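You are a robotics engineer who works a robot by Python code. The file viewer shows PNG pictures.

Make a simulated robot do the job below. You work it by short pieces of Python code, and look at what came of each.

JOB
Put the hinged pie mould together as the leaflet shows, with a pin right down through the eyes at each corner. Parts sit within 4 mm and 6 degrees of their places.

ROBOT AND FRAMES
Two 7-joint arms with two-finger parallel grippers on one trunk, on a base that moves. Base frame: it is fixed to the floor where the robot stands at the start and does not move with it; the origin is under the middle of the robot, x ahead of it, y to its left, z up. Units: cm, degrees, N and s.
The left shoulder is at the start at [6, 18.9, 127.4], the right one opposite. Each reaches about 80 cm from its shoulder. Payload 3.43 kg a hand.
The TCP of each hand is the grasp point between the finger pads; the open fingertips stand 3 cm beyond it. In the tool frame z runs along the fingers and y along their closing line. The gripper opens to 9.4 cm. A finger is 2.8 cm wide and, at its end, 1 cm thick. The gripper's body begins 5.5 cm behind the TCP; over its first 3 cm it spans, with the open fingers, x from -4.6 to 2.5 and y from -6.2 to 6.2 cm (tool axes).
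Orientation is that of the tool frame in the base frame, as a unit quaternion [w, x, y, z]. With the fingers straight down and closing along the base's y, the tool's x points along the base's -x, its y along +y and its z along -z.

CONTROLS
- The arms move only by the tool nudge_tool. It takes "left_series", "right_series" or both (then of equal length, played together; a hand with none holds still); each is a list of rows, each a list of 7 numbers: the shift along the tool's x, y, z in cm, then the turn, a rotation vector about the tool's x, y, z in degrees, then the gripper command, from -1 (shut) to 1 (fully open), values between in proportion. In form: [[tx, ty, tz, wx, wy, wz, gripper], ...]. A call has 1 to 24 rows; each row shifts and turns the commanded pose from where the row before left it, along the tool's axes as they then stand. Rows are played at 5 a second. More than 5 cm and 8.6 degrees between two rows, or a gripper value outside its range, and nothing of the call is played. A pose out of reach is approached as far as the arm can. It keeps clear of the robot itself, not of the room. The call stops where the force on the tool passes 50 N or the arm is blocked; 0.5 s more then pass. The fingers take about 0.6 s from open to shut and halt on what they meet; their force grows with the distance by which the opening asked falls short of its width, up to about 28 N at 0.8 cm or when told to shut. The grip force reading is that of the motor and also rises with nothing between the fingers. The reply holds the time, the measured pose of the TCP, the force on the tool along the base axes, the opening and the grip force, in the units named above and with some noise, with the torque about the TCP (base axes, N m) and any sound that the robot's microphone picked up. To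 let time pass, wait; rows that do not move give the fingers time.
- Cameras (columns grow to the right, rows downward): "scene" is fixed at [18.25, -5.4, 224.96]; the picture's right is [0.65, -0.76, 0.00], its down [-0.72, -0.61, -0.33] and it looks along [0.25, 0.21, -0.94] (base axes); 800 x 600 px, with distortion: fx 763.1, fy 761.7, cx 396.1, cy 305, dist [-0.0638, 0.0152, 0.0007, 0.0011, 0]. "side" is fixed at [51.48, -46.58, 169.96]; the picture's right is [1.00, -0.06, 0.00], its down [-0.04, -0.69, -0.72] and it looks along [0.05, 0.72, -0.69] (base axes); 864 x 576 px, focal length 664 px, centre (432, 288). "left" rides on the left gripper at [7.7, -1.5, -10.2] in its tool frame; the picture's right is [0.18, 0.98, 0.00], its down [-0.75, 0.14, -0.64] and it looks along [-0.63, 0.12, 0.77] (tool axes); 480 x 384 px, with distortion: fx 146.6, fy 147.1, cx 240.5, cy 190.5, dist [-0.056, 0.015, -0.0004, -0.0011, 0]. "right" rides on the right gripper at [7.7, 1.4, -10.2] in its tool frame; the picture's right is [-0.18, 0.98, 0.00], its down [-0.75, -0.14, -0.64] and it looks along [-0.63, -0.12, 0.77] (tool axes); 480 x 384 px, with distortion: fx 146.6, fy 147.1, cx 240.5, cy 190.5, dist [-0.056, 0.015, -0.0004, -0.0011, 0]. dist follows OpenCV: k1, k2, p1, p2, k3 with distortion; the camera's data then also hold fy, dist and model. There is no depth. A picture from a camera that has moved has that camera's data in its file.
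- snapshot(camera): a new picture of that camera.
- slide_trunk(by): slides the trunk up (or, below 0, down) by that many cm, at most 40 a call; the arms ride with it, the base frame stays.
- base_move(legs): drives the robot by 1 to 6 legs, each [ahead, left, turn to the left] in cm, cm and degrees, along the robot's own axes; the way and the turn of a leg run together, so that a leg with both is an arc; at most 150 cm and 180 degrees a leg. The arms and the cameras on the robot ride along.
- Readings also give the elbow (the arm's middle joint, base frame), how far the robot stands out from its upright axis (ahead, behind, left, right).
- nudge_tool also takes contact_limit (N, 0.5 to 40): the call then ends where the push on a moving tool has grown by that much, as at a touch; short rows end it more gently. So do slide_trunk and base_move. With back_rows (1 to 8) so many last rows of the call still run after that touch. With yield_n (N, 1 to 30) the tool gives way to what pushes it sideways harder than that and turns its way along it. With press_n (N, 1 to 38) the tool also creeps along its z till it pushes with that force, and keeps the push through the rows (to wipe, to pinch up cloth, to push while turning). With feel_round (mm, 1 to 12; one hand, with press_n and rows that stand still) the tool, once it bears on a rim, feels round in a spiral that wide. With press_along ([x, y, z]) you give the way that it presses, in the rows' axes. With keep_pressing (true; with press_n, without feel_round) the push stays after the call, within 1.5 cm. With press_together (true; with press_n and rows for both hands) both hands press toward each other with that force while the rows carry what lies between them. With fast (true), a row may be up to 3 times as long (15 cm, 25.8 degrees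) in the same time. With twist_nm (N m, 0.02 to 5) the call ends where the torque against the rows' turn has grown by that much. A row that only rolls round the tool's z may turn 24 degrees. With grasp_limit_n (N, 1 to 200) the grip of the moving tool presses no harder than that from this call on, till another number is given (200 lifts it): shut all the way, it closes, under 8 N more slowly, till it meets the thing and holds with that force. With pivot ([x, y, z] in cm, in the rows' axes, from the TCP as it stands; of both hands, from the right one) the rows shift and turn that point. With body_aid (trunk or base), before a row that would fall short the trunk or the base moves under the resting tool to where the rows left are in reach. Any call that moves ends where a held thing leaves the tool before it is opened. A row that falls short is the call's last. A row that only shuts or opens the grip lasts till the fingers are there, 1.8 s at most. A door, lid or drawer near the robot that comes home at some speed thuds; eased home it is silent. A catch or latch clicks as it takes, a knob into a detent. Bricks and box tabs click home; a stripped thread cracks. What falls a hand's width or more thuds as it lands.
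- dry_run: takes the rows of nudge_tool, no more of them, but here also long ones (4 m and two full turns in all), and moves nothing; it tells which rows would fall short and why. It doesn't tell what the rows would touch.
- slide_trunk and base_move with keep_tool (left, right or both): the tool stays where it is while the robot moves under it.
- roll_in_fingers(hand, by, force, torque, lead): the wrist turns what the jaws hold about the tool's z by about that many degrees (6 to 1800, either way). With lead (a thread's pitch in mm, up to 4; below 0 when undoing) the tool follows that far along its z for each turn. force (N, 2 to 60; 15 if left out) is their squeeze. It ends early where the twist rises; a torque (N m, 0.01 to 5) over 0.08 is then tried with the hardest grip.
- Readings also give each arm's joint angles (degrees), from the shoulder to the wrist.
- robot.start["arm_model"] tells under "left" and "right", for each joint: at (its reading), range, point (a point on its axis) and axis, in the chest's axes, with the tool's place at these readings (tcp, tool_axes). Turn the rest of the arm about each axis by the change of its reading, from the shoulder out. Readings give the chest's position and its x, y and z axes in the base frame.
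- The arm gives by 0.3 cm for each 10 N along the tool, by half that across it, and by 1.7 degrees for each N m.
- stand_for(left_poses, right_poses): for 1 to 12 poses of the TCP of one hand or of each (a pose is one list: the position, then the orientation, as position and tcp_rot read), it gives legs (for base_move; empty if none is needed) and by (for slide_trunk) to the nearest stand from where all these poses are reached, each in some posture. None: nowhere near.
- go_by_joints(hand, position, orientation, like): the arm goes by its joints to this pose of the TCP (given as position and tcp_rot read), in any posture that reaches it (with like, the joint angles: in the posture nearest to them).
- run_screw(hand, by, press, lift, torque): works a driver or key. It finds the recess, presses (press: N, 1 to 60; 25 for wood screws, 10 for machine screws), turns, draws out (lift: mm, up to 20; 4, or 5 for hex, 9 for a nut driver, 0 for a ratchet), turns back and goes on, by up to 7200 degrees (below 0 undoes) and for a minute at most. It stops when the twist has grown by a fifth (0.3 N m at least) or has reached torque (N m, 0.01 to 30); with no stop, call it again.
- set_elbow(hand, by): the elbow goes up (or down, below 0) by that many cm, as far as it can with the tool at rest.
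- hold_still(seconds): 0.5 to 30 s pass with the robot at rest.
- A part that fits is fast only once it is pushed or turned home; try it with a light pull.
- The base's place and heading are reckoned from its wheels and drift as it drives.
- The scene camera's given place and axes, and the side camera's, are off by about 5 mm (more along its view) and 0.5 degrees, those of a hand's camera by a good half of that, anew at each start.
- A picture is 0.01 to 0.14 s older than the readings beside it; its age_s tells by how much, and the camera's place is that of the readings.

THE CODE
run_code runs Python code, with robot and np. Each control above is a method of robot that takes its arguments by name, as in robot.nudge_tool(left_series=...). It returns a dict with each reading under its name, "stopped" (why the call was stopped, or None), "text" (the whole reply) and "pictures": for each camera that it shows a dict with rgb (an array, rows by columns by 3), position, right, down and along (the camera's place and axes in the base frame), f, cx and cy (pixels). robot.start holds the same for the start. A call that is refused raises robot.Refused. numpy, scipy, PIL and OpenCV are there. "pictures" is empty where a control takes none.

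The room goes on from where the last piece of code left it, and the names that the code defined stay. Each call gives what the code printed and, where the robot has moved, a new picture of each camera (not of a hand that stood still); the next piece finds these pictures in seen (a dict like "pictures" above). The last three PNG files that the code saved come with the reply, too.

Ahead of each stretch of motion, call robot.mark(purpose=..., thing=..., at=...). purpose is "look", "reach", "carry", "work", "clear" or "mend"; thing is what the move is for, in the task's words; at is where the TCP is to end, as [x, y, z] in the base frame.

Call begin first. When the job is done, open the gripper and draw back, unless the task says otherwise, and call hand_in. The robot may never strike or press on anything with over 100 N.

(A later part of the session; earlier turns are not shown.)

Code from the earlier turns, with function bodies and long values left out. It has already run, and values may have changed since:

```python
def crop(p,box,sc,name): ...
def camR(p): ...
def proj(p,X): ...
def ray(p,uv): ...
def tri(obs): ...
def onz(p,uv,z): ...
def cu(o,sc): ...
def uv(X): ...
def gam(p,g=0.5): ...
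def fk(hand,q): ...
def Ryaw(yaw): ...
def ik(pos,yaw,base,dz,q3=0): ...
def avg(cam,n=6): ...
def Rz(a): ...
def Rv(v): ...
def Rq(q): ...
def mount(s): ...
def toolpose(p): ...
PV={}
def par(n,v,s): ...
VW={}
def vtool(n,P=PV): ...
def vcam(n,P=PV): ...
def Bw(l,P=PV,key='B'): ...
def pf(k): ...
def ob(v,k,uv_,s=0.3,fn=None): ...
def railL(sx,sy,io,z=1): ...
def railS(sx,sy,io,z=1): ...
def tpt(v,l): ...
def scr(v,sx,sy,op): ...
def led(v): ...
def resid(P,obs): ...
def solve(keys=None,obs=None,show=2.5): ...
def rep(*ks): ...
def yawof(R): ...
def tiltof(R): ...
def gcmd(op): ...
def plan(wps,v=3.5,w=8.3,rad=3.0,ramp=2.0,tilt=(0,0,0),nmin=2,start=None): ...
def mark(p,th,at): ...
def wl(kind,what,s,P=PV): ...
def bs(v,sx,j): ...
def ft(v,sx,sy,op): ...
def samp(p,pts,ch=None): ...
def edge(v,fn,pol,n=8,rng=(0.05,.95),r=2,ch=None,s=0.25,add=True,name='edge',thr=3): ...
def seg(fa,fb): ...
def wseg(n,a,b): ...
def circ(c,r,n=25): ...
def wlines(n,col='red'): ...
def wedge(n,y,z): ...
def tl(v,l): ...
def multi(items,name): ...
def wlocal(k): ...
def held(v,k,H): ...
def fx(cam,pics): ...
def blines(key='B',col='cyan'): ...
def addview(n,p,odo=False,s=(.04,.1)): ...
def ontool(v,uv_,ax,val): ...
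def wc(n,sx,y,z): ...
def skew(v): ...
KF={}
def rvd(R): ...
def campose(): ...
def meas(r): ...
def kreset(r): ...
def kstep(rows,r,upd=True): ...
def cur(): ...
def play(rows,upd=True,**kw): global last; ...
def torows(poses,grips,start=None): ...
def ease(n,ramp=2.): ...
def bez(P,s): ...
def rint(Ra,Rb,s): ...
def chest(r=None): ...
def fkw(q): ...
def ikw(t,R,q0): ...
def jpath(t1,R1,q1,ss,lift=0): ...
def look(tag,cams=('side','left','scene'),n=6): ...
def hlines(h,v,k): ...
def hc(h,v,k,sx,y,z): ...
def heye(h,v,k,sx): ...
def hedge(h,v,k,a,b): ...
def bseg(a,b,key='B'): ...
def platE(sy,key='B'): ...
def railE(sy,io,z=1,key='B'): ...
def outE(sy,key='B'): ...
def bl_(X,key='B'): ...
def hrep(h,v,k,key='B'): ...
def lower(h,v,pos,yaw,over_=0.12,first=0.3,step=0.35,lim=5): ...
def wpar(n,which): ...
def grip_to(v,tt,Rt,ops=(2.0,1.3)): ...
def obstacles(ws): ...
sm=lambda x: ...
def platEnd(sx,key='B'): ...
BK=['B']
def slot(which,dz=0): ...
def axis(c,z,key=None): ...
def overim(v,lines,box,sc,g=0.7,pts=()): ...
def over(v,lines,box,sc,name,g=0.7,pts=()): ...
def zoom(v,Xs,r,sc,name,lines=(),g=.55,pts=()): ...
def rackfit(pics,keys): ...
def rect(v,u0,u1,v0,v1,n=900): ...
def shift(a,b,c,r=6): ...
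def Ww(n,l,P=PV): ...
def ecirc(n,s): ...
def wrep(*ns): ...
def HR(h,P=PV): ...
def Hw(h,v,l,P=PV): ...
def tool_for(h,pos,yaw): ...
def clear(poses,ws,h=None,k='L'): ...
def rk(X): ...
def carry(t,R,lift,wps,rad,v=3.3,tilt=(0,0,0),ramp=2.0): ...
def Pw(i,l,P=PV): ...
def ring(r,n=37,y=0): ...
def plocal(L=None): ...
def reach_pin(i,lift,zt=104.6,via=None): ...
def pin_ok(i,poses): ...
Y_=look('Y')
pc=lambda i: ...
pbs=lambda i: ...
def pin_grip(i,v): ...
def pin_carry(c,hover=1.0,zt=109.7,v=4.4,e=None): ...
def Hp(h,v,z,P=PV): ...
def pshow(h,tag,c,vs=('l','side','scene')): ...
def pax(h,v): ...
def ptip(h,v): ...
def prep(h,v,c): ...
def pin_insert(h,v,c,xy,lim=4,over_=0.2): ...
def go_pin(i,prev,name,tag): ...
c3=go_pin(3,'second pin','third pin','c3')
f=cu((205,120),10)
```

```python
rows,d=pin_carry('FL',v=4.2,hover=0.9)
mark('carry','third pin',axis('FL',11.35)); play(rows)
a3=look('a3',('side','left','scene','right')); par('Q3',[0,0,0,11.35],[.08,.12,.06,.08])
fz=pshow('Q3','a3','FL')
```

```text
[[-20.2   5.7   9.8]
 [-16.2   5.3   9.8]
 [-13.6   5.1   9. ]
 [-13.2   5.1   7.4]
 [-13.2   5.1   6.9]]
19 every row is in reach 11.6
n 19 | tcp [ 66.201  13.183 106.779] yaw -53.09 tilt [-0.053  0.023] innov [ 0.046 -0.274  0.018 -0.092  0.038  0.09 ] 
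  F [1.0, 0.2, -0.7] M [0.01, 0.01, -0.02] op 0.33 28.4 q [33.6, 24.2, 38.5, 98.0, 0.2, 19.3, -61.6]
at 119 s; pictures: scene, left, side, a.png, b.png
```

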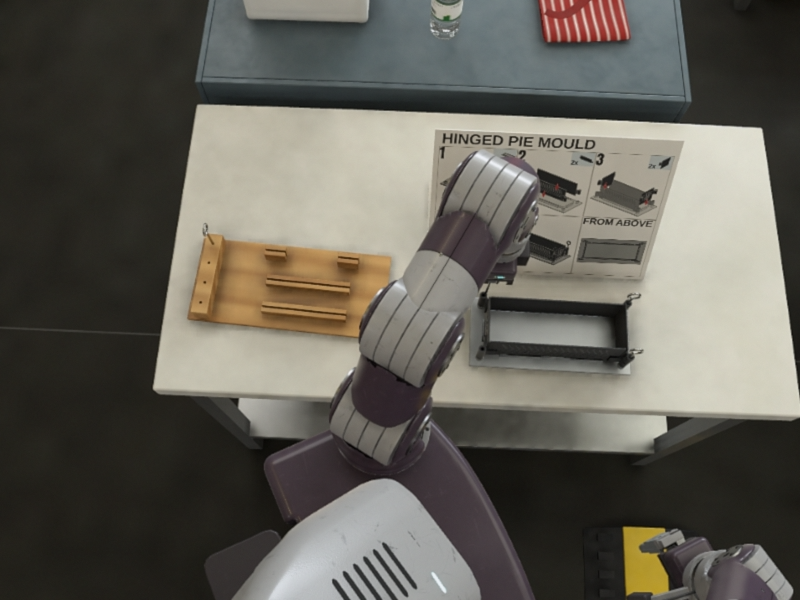

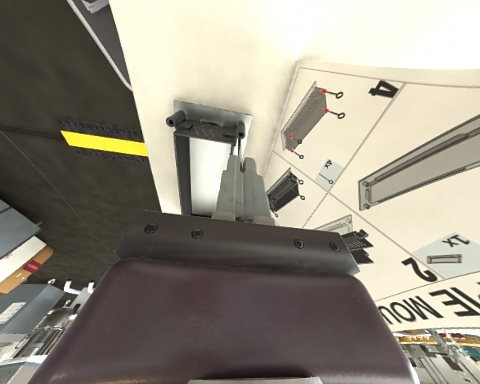

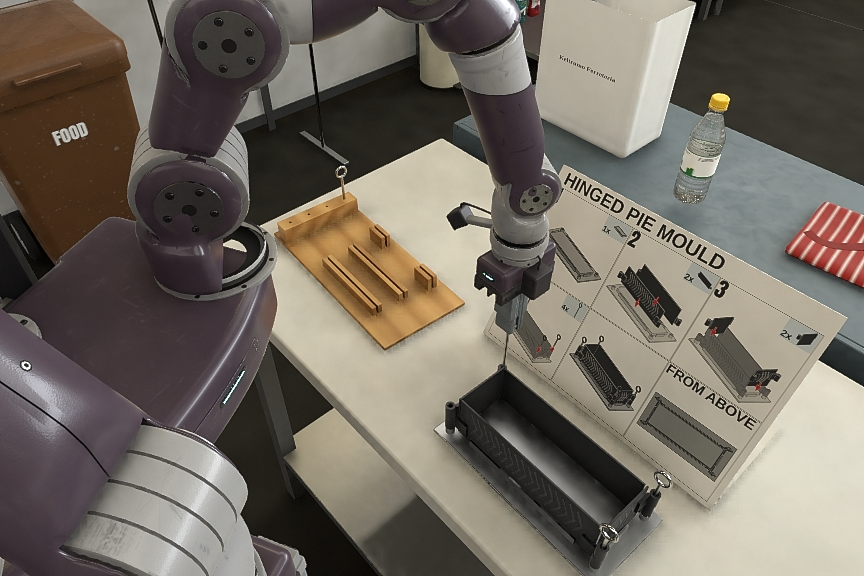

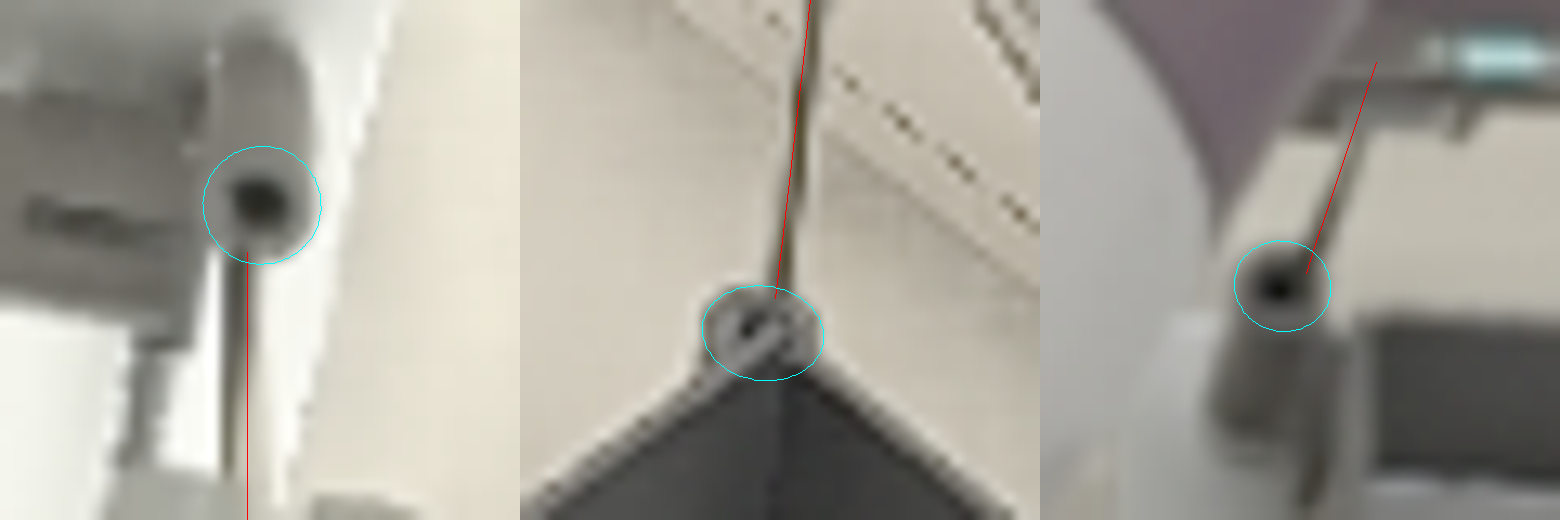

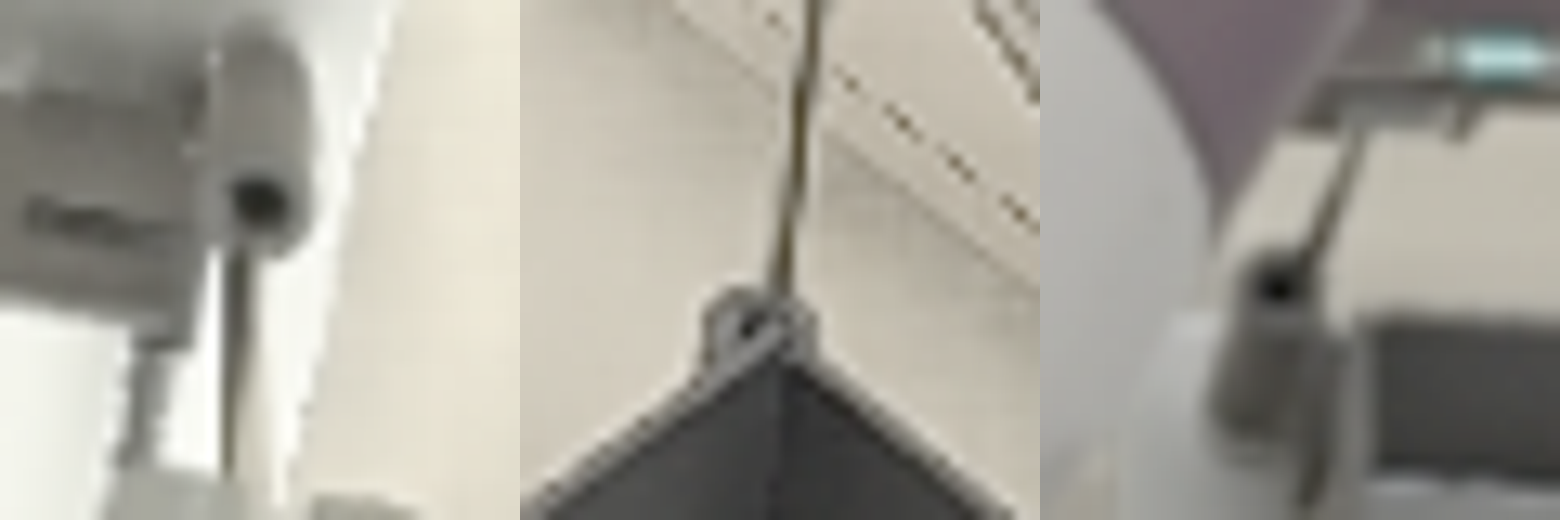

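```python
print('cmd',d)
b3=look('b3',('side','left','scene','right'))
print(cur()); print(vtool('la3'),vtool('lb3'))
print(shift(a3['left'],b3['left'],(241,134),14), shift(a3['side'],b3['side'],(515,290),30))
fz=pshow('Q3','b3','FL')
```

```text
cmd [ 66.167  13.4   106.765]
(array([ 66.201,  13.183, 106.779]), array([[-0.601,  0.8  , -0.   ],
       [ 0.8  ,  0.601, -0.001],
       [-0.001, -0.001, -1.   ]]))
(array([ 66.207,  13.155, 106.781]), array([[-0.601,  0.799, -0.001],
       [ 0.799,  0.601, -0.001],
       [-0.001, -0.001, -1.   ]])) (array([ 66.207,  13.155, 106.781]), array([[-0.601,  0.799, -0.001],
       [ 0.799,  0.601, -0.001],
       [-0.001, -0.001, -1.   ]]))
(array([-0., -0.]), 0.2) (array([-0., -0.]), 0.2)
at 119 s; pictures: a.png, b.png
```

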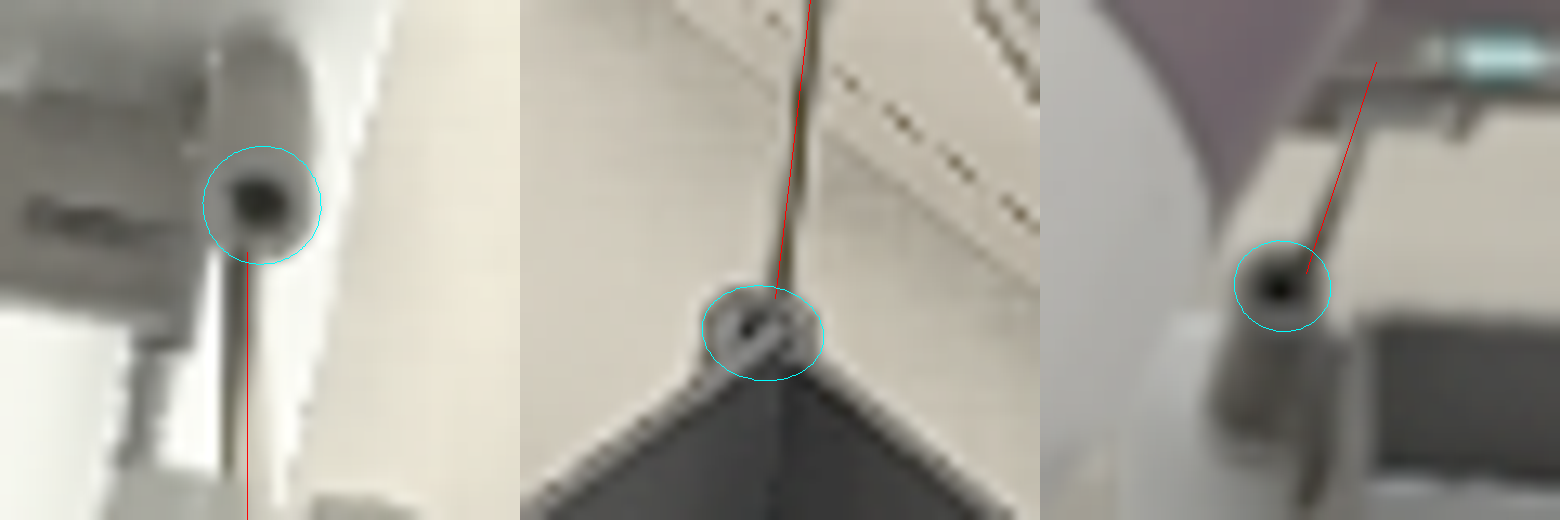

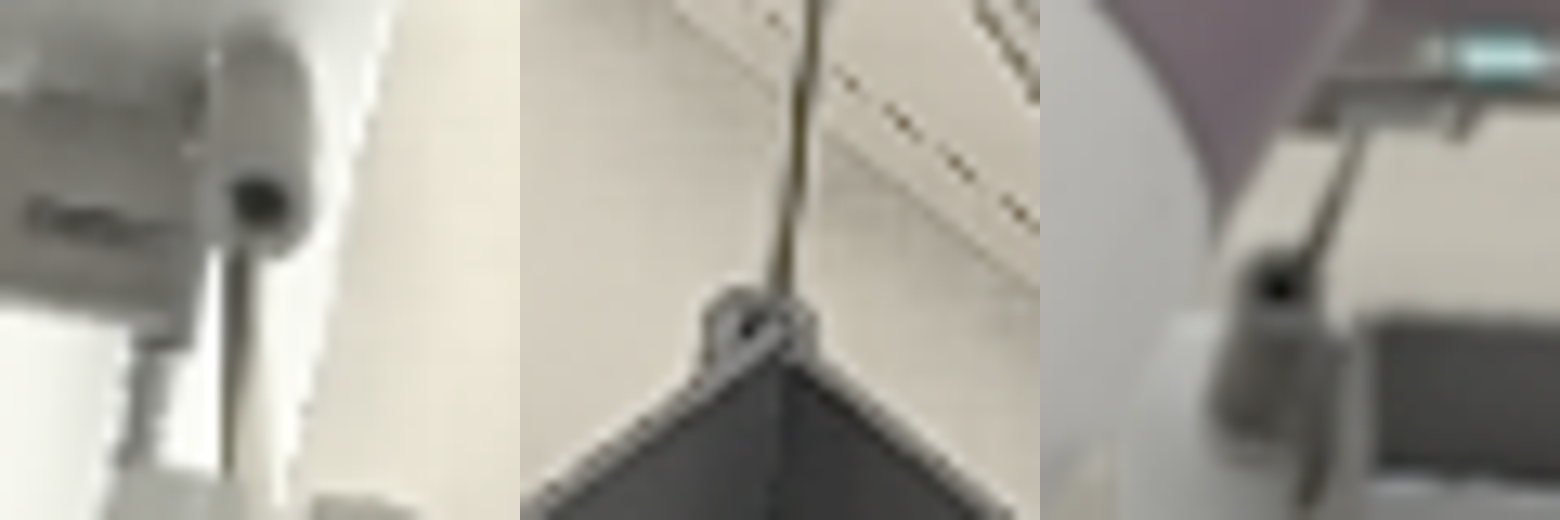

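```python
v='lb3'; h='Q3'
ob(v,'eyeSLR',fz(261,203),.2)
ob('sceneb3','eyeSLR',fz(1279,287),.3)
for vw,q,s in [(v,(241,300),.3),(v,(246,450),.3),('sideb3',(783,270),.3),('sideb3',(799,150),.3),('sideb3',(813,30),.4),('sceneb3',(1323,230),.4),('sceneb3',(1349,160),.4)]: ob(vw,'pax',fz(*q),s,pax(h,v))
ob(v,'tip',fz(241,250),.6,ptip(h,v)); ob('sideb3','tip',fz(779,299),.6,ptip(h,v))
ob('ld3','pb',[225+294/20,135+256/20],.3,lambda P:Hp('Q3','ld3',P['Q3'][3]-8.1,P))
prep(h,v,'FL')
fz=pshow('Q3','b3','FL')
```

```text
rms 0.7031796389698498
Q3 [-0.027 -0.03  -0.034 11.348] +- [0.063 0.041 0.028 0.068]
v_lb3 [ 0.029 -0.004  0.002 -0.001 -0.015  0.   ] +- [0.026 0.029 0.038 0.077 0.076 0.08 ]
tip [-12.953   4.939   6.897] 6 up [-12.961   4.966  12.897] upper [-13.249   5.079   5.975] lower [-13.225   5.154   3.552] sock [-13.161   5.098   1.2  ]
at 119 s; pictures: a.png, b.png
```

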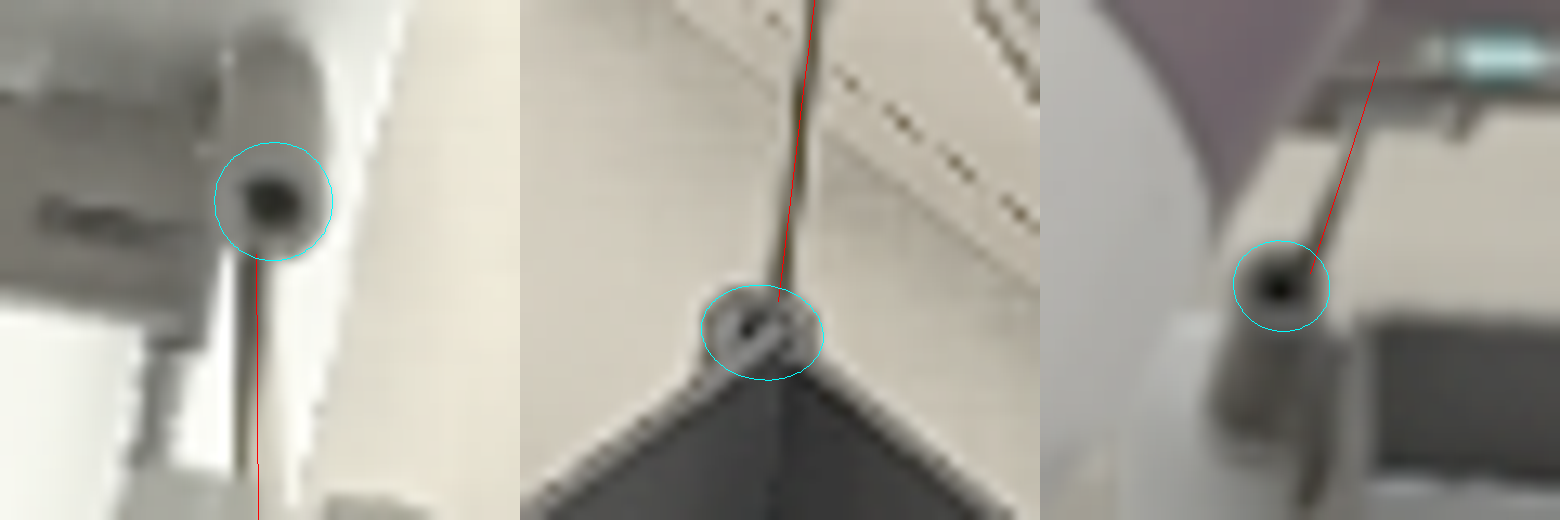

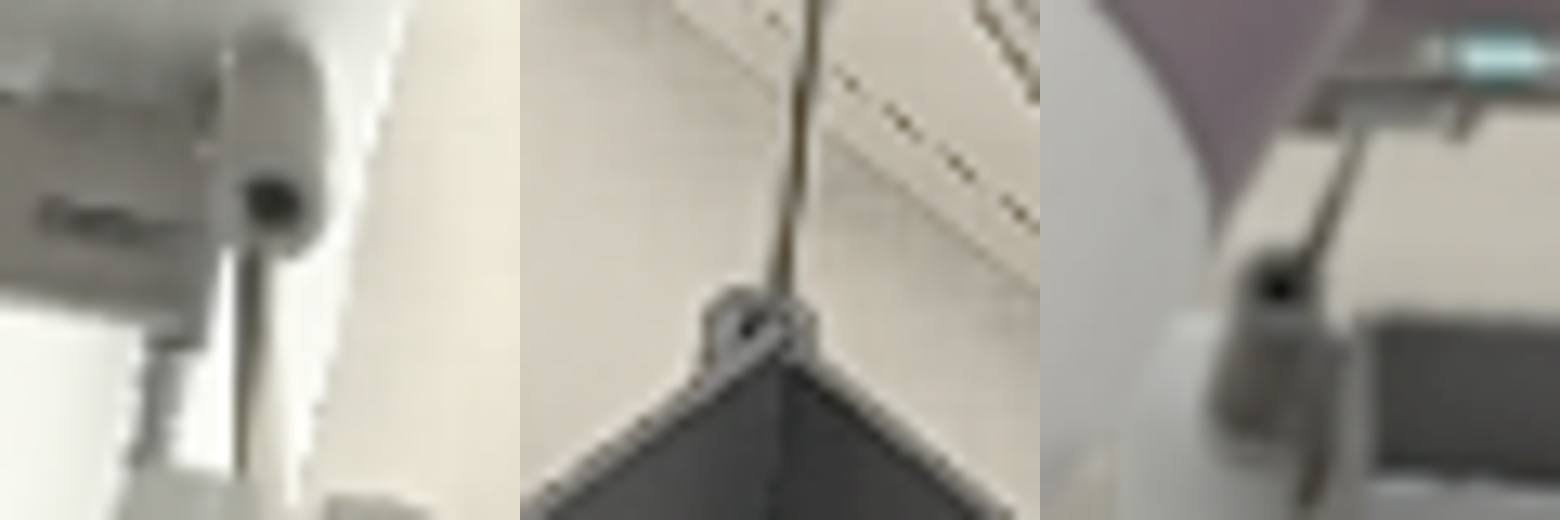

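```python
mark('work','third pin',axis('FL',11.35)); r=pin_insert('Q3','lb3','FL',(-13.21,5.105))
e3=look('e3'); m=axis('FL',6.5)
zoom(['le3','sidee3','scenee3'],[m]*3,40,6,'a.png');
```

```text
n 18 | tcp [66.149 13.44  99.967] yaw -53.52 tilt [ 0.102 -0.138] innov None 
  F [-0.6, -0.7, -0.2] M [0.0, 0.04, -0.02] op 0.33 28.0 q [34.0, 35.1, 41.8, 91.3, -0.4, 11.6, -61.9]
   > stopped in row 18 (left hand): the force on the tool changed by as much as was asked; the commanded pose now lies on the row's line, as far along as the tool got
tip now [-13.247   5.088   0.081]
at 123 s; pictures: scene, left, side, a.png
```

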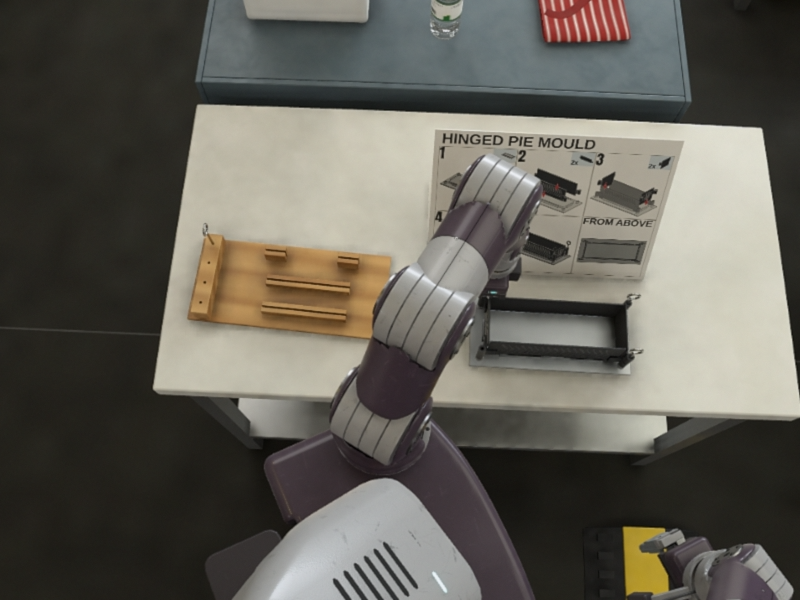

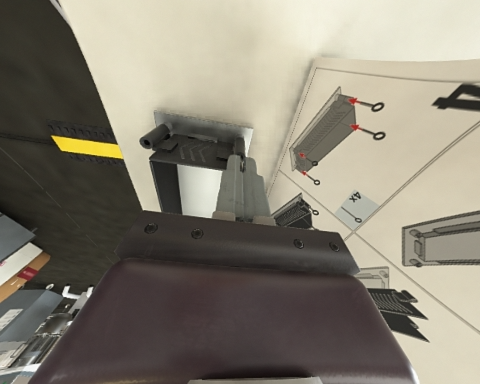

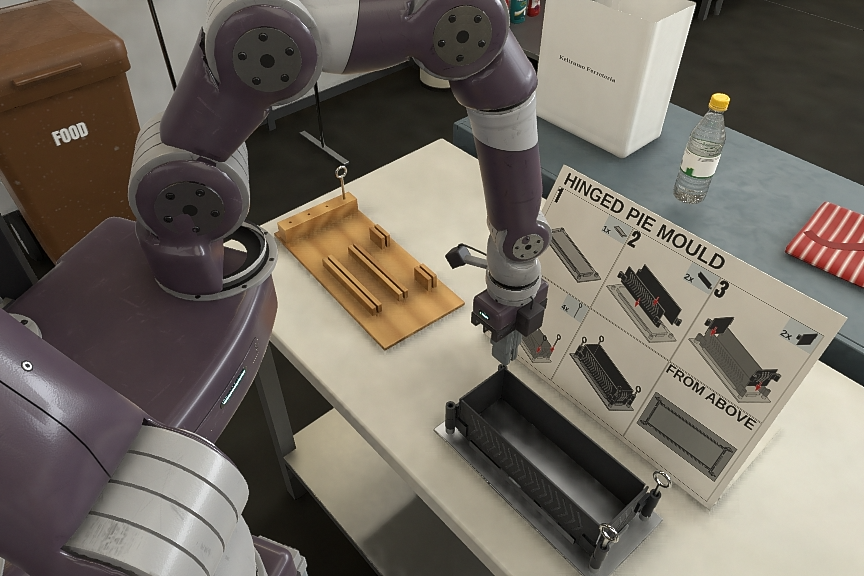

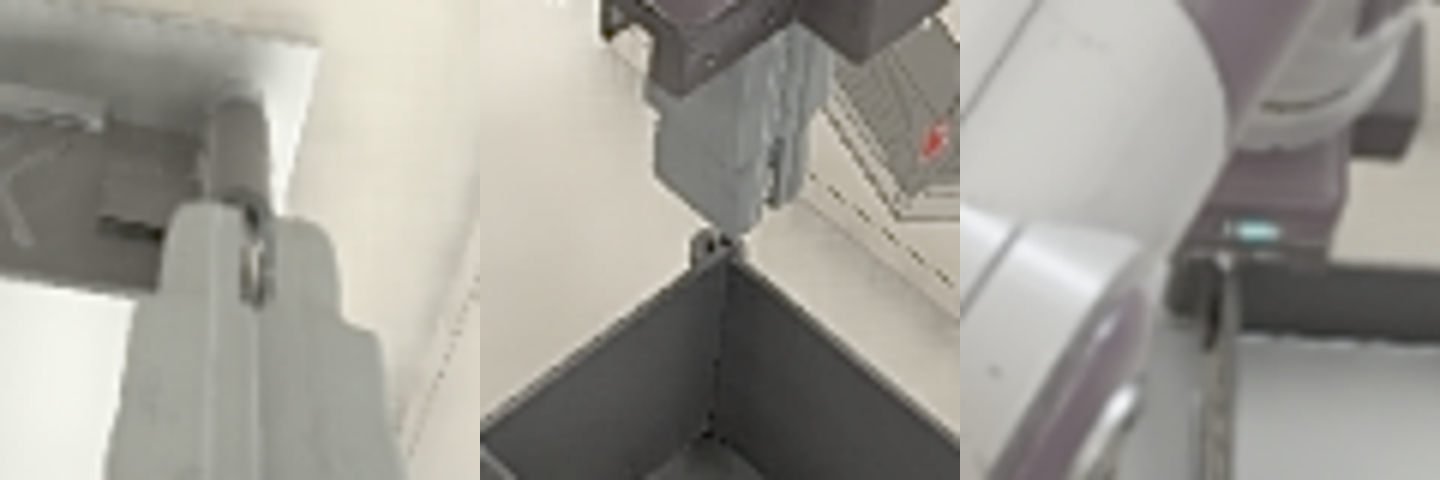

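```python
t_,R_=vtool('lb3'); x=PV['Q3']; u=R_@(np.array([x[0],0,1.87])-x[1:4]); u/=np.linalg.norm(u); Rd=Rv(np.degrees(np.cross(u,[0,0,1])))@R_
print('expected yaw',yawof(Rd),tiltof(Rd)); KF['R']=rint(Rd,KF['R'],.3)
c4=go_pin(4,'third pin','fourth pin','c4')
```

```text
expected yaw -53.07062664948639 [ 0.14 -0.15 -0.  ]
n 1 | tcp [66.149 13.46  99.96 ] yaw -53.36 tilt [ 0.088 -0.114] innov [-0.     0.04  -0.013 -0.081  0.066 -0.313] 
  F [-0.1, 0.3, -0.4] M [0.03, -0.02, 0.0] op 2.61 0.1 q [34.0, 35.1, 41.8, 91.2, -0.5, 11.7, -61.9]
   > left_mean force: [0.13, -0.28, -0.17]
19 every row is in reach 1.1446541768126226 8.5
n 19 | tcp [ 41.944  59.626 100.057] yaw 34.15 tilt [ 0.077 -0.146] innov [-0.105  0.057 -0.038  0.129 -0.23   0.011] 
  F [0.2, 0.3, -0.6] M [-0.01, 0.03, -0.02] op 2.61 0.1 q [104.5, 66.5, 17.6, 51.4, 0.3, 44.2, -45.4]
at 128 s; pictures: scene, left, side, a.png
```

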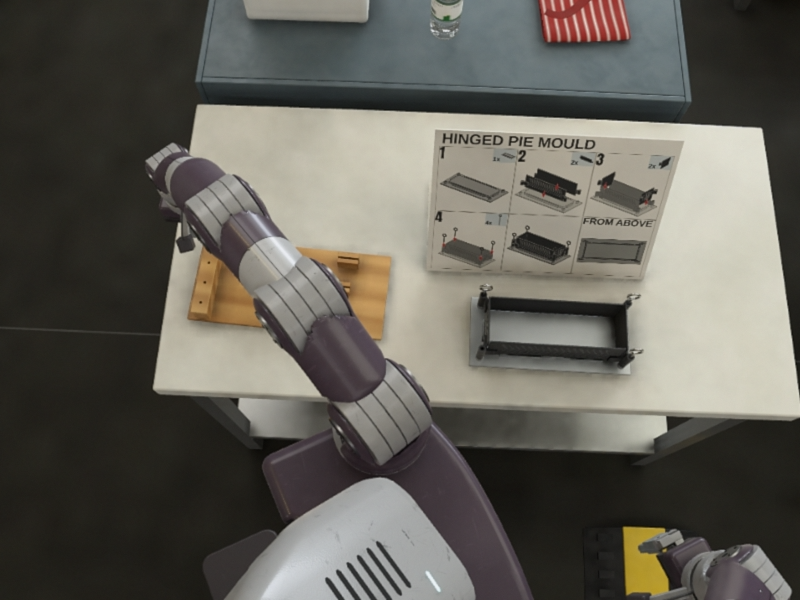

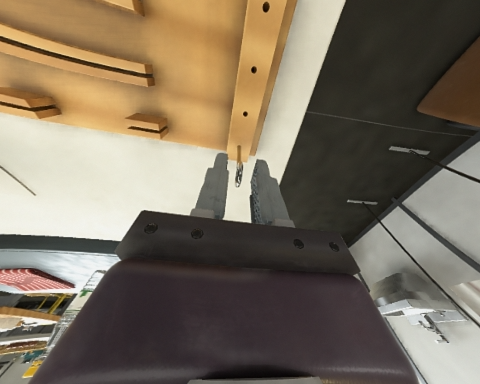

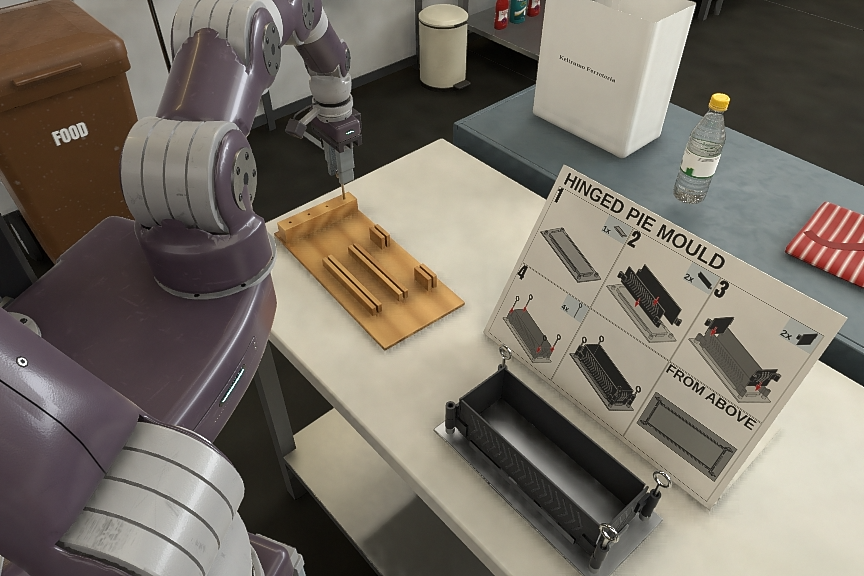

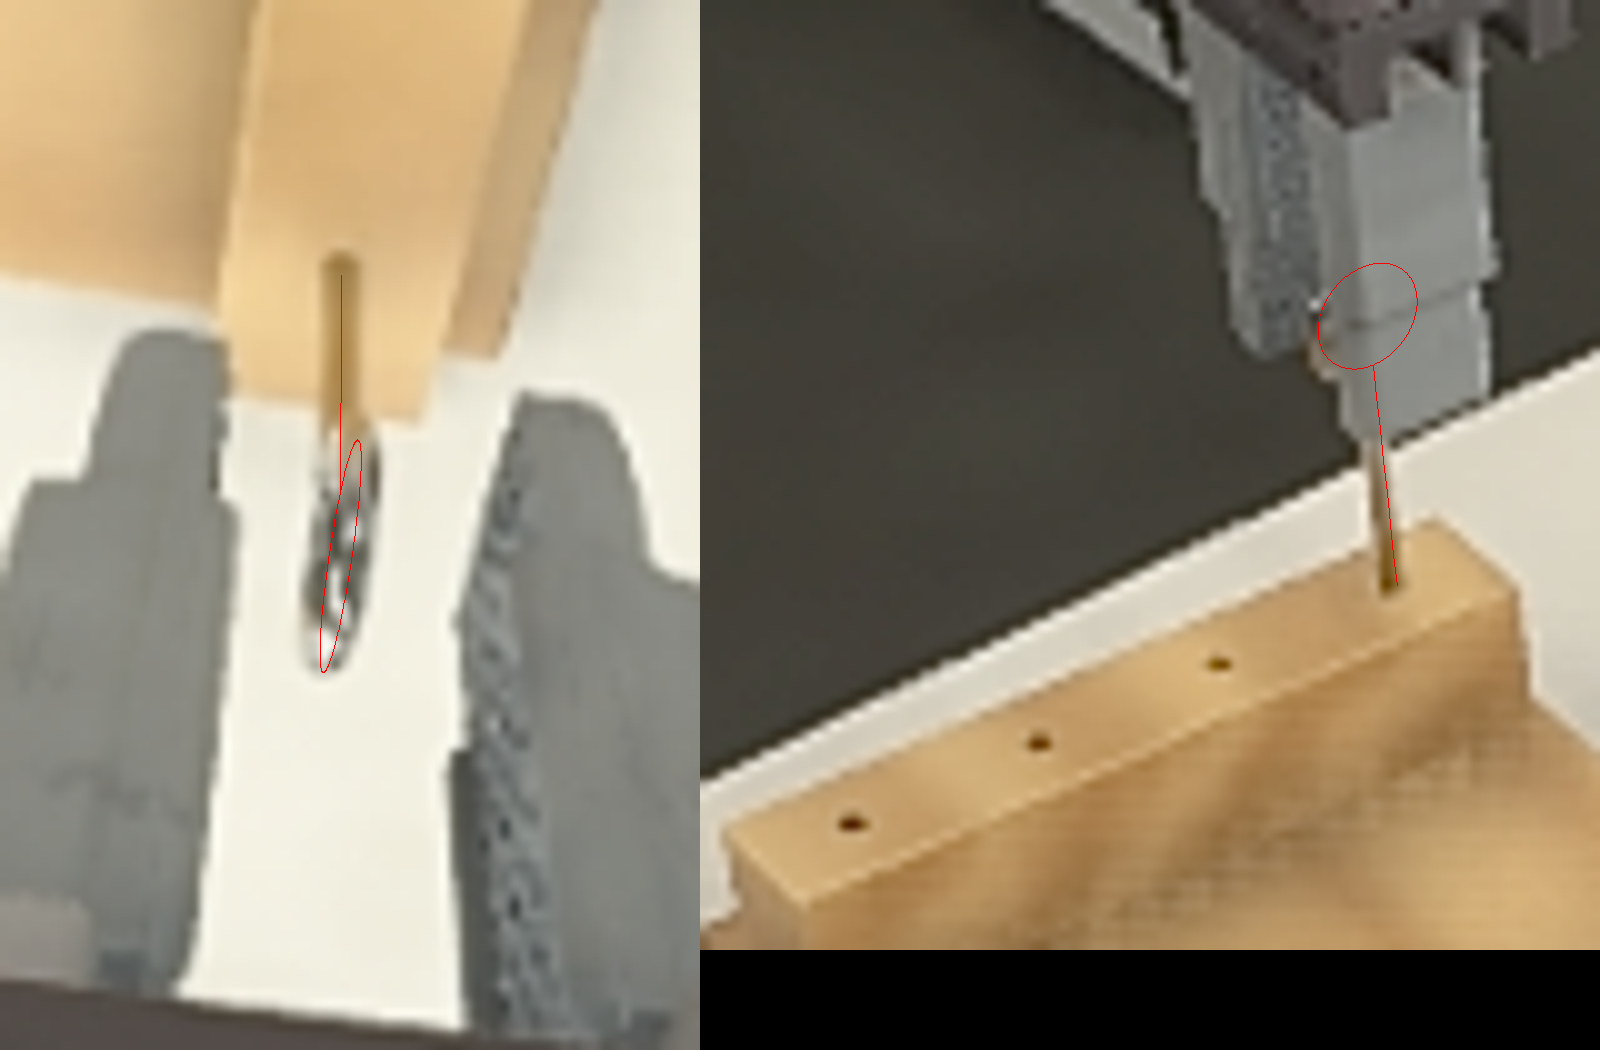

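```python
f=cu((205,120),10)
for fn,q,s in [(pc(4),(343,549),.4),(pbs(4),(342,268),.3)]: ob('lc4','pin',f(*q),s,fn)
solve(show=6); pin_grip(4,'lc4'); d4=look('d4',('left',))
crop(gam(VW['ld4'],.7),(225,135,255,165),20,'c.png')
e=pf('eyeSLL')(PV)
zoom(['sideb3','sidec4','scenec4'],[e]*3,20,13,'a.png',[(circ(e,.68),'cyan')])
print(shift(b3['side'],c4['side'],(451,406),7),shift(b3['scene'],c4['scene'],(483,347),6))
```

```text
rms 0.7024905128682817
ring in tool [ 0.015 -0.088  1.835] base [ 0.087 -0.116  8.081]
n 3 | tcp [ 41.981  59.502 100.117] yaw 34.15 tilt [0.034 0.087] innov [ 0.021 -0.023  0.092  0.181  0.092  0.028] 
  F [-0.3, 1.2, 0.1] M [0.1, 0.07, 0.0] op 0.32 27.9 q [104.2, 66.2, 17.8, 51.7, -0.1, 44.1, -44.8]
(array([ 0.2 , -0.28]), 2.4) (array([-0.24, -0.28]), 4.3)
at 130 s; pictures: scene, left, side, c.png, a.png
```

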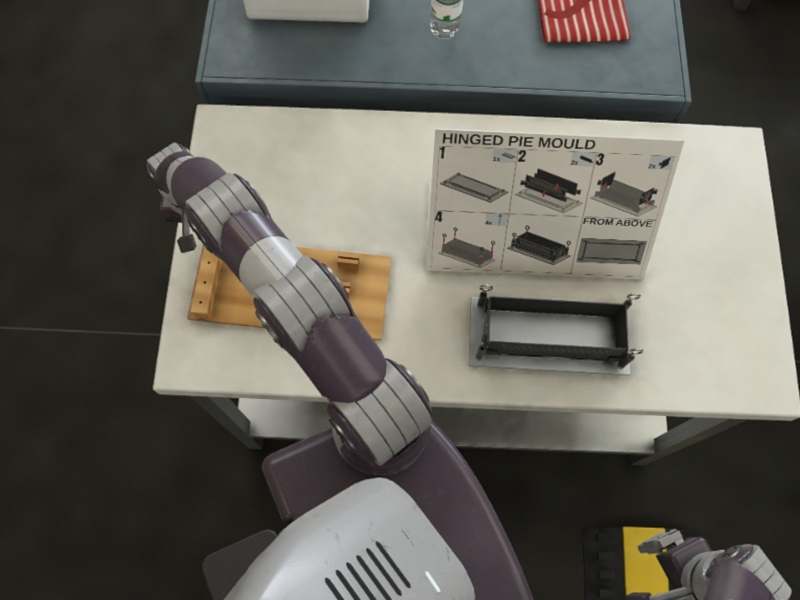

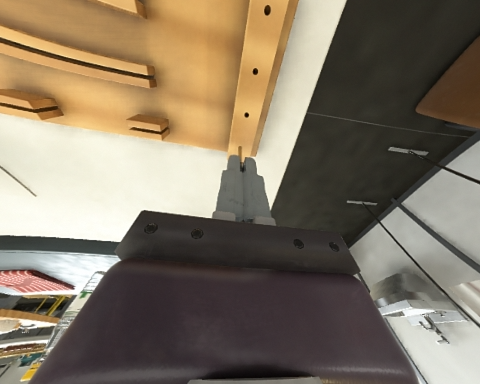

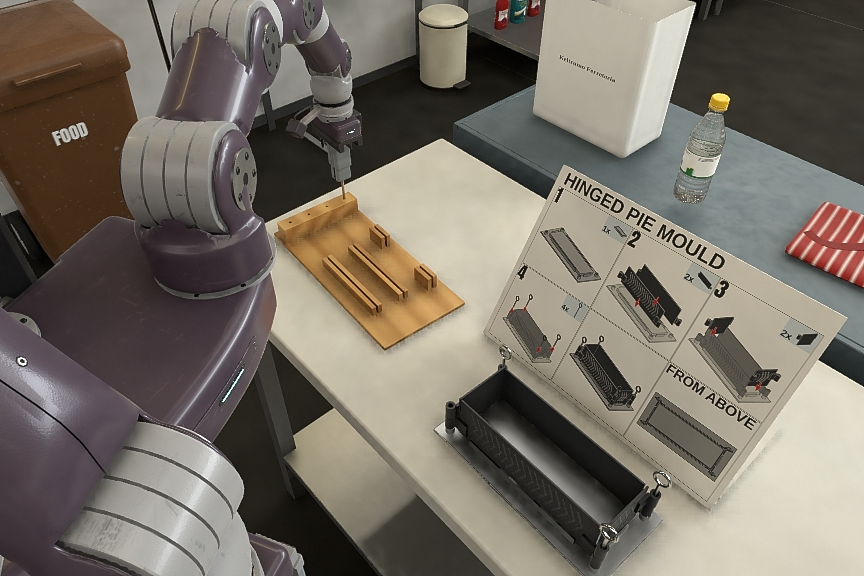

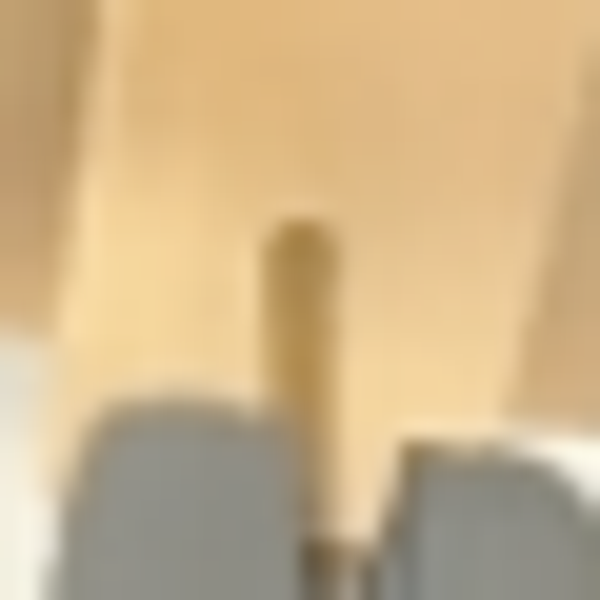

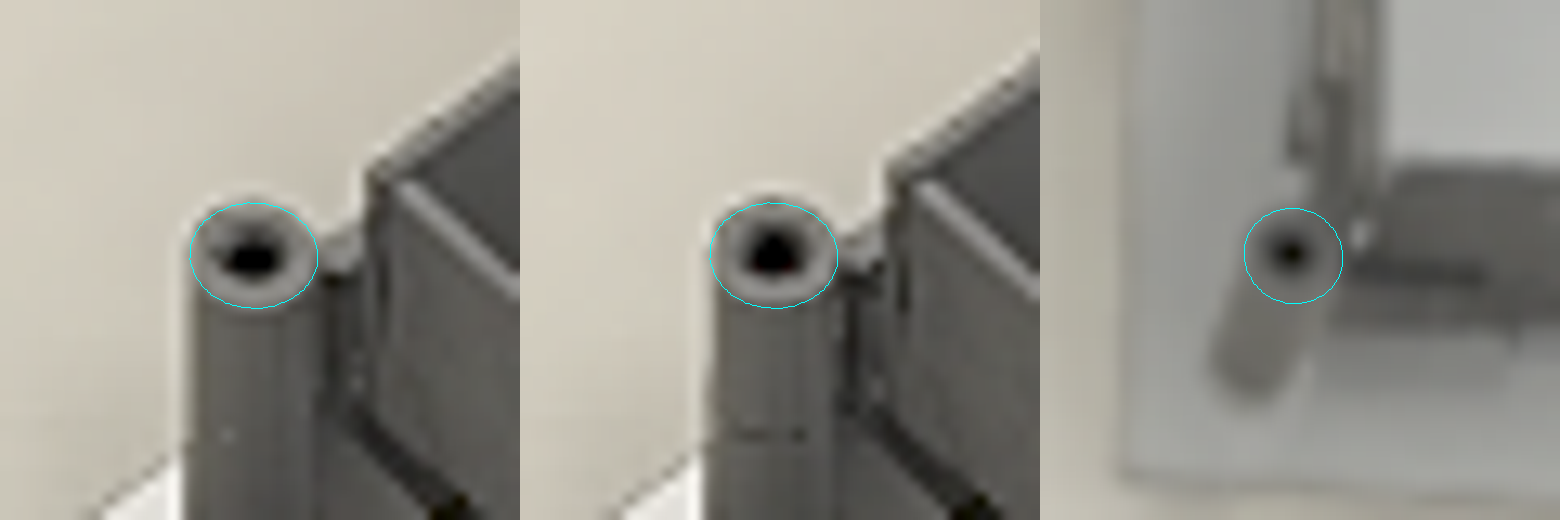

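```python
e=Bw([-13.23,-5.08,5.975],PV,BK[0])
rows,d=pin_carry('NL',v=4.2,hover=0.9,e=e)
mark('carry','fourth pin',axis('NL',11.35)); play(rows)
a4=look('a4',('side','left','scene','right')); par('Q4',[0,0,0,11.35],[.08,.12,.06,.08])
fz=pshow('Q4','a4','NL')
```

```text
[[-20.2  -2.6   9.8]
 [-16.3  -4.    9.8]
 [-13.6  -4.9   9.1]
 [-13.2  -5.1   7.5]
 [-13.2  -5.1   6.9]]
19 every row is in reach 17.3
n 19 | tcp [ 58.126   7.179 106.768] yaw -52.94 tilt [-0.084  0.058] innov [ 0.096 -0.158  0.003 -0.141  0.093  0.315] 
  F [-0.9, 0.1, -0.5] M [0.0, -0.01, 0.02] op 0.32 27.9 q [23.2, 12.9, 46.5, 113.1, 0.6, 7.7, -51.4]
at 134 s; pictures: scene, left, side, a.png, b.png
```

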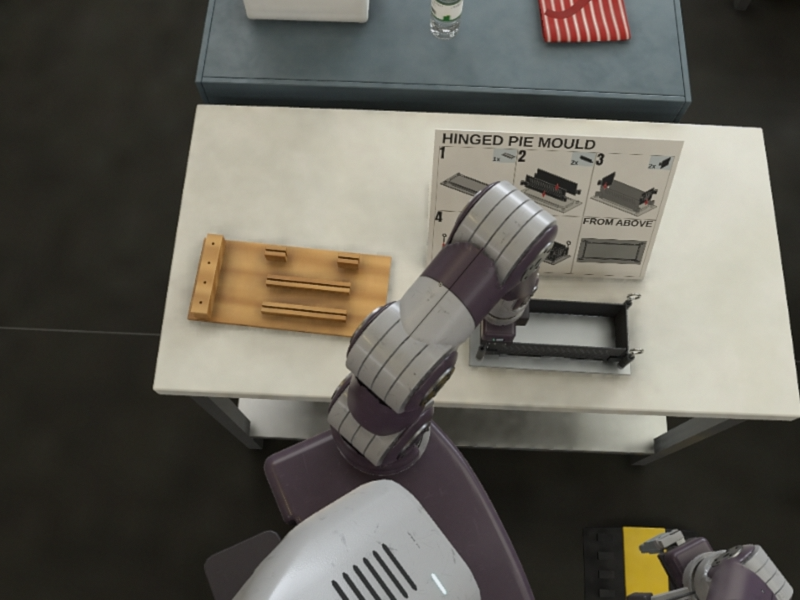

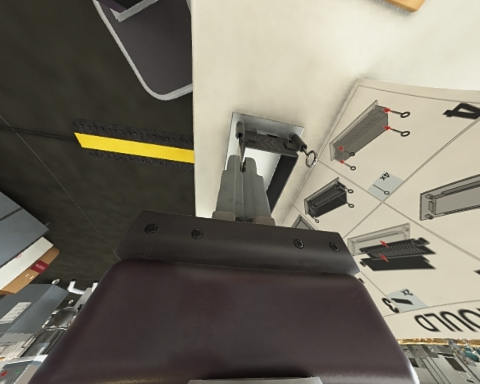

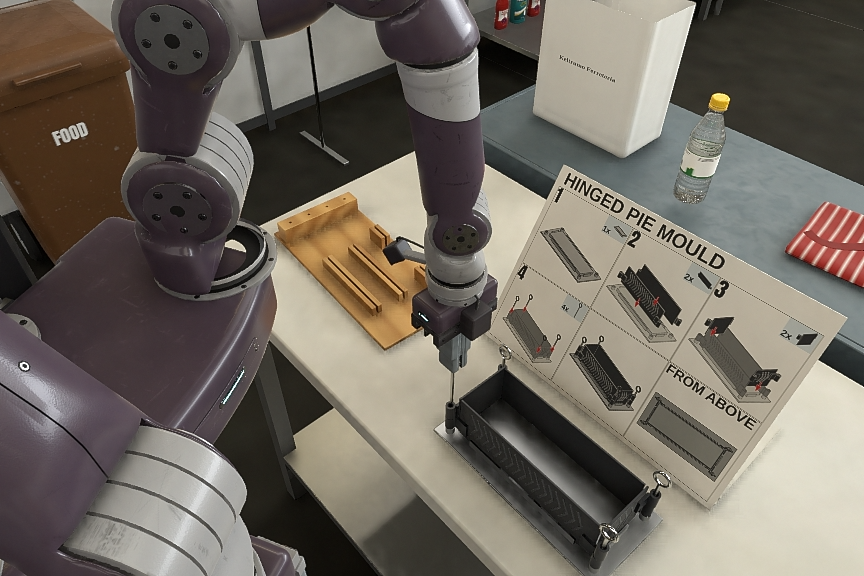

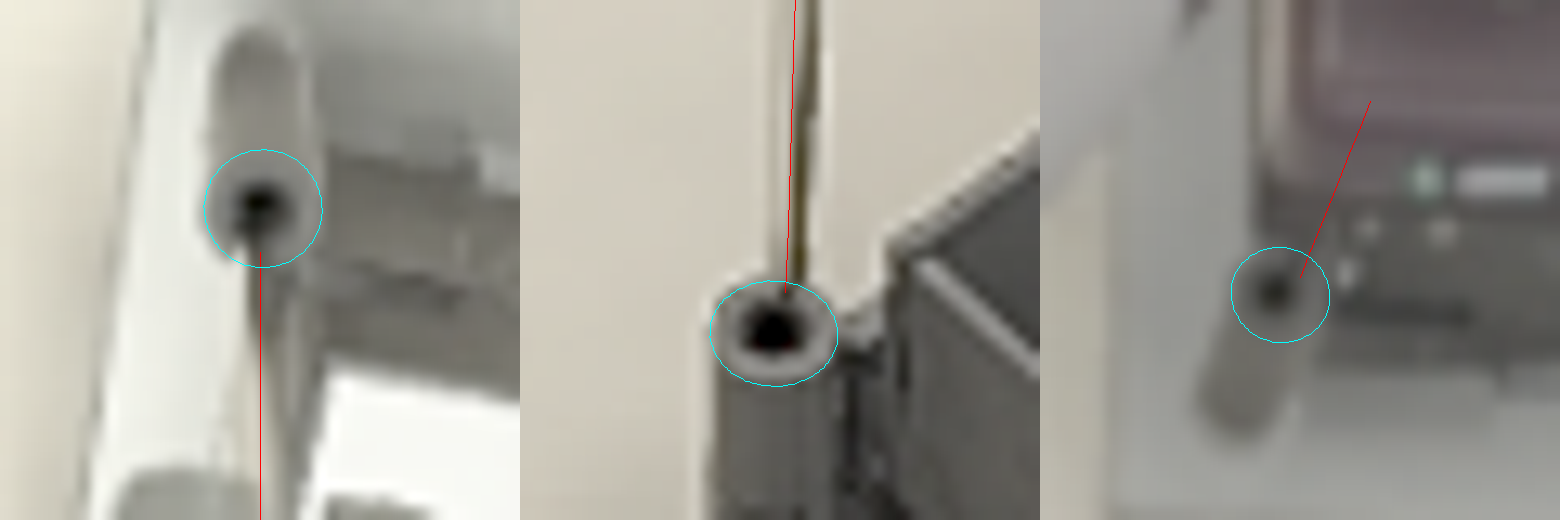

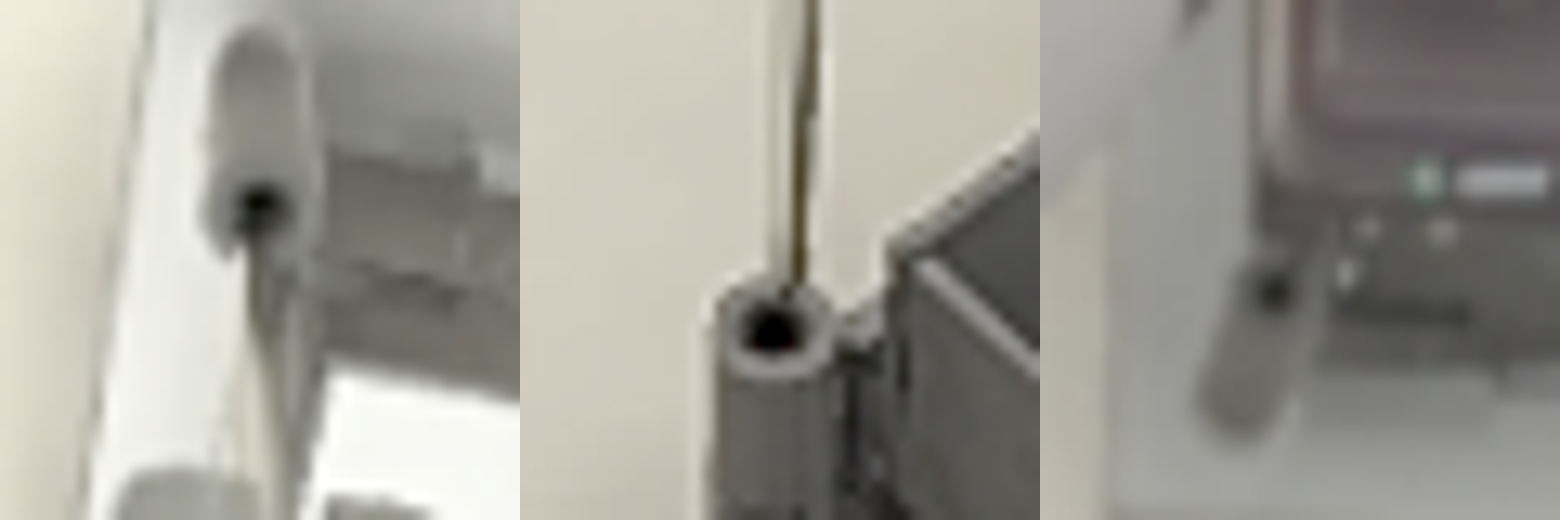

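```python
v='la4'; h='Q4'
par('E4',list(pf('eyeSLL')(PV)),[.1,.1,.02]); fe=lambda P:P['E4']
ob(v,'e4',fz(258,204),.2,fe); ob('sidea4','e4',fz(773,328),.25,fe); ob('scenea4','e4',fz(1277,291),.3,fe)
for vw,q,s in [(v,(251,300),.35),(v,(256,440),.35),('sidea4',(788,250),.3),('sidea4',(795,50),.3)]: ob(vw,'pax',fz(*q),s,pax(h,v))
ob(v,'tip',fz(251,250),.6,ptip(h,v)); ob('sidea4','tip',fz(786,286),.6,ptip(h,v))
ob('ld4','pb',[225+299/20,135+254/20],.3,lambda P:Hp('Q4','ld4',P['Q4'][3]-8.1,P))
prep(h,v,'NL'); print('upper now',bl_(PV['E4'],BK[0]))
fz=pshow('Q4','a4','NL')
```

```text
rms 0.6996270291776805
Q4 [-0.003  0.007 -0.049 11.335] +- [0.066 0.043 0.029 0.068]
v_la4 [ 0.036  0.025  0.01   0.021 -0.032 -0.001] +- [0.027 0.032 0.038 0.077 0.077 0.08 ]
tip [-13.06   -5.114   6.914] 6 up [-13.059  -5.073  12.914] upper [-13.222  -5.116   5.972] lower [-13.269  -5.112   3.55 ] sock [-13.162  -5.098   1.2  ]
upper now [-13.27   -5.106   5.987]
at 134 s; pictures: a.png, b.png
```

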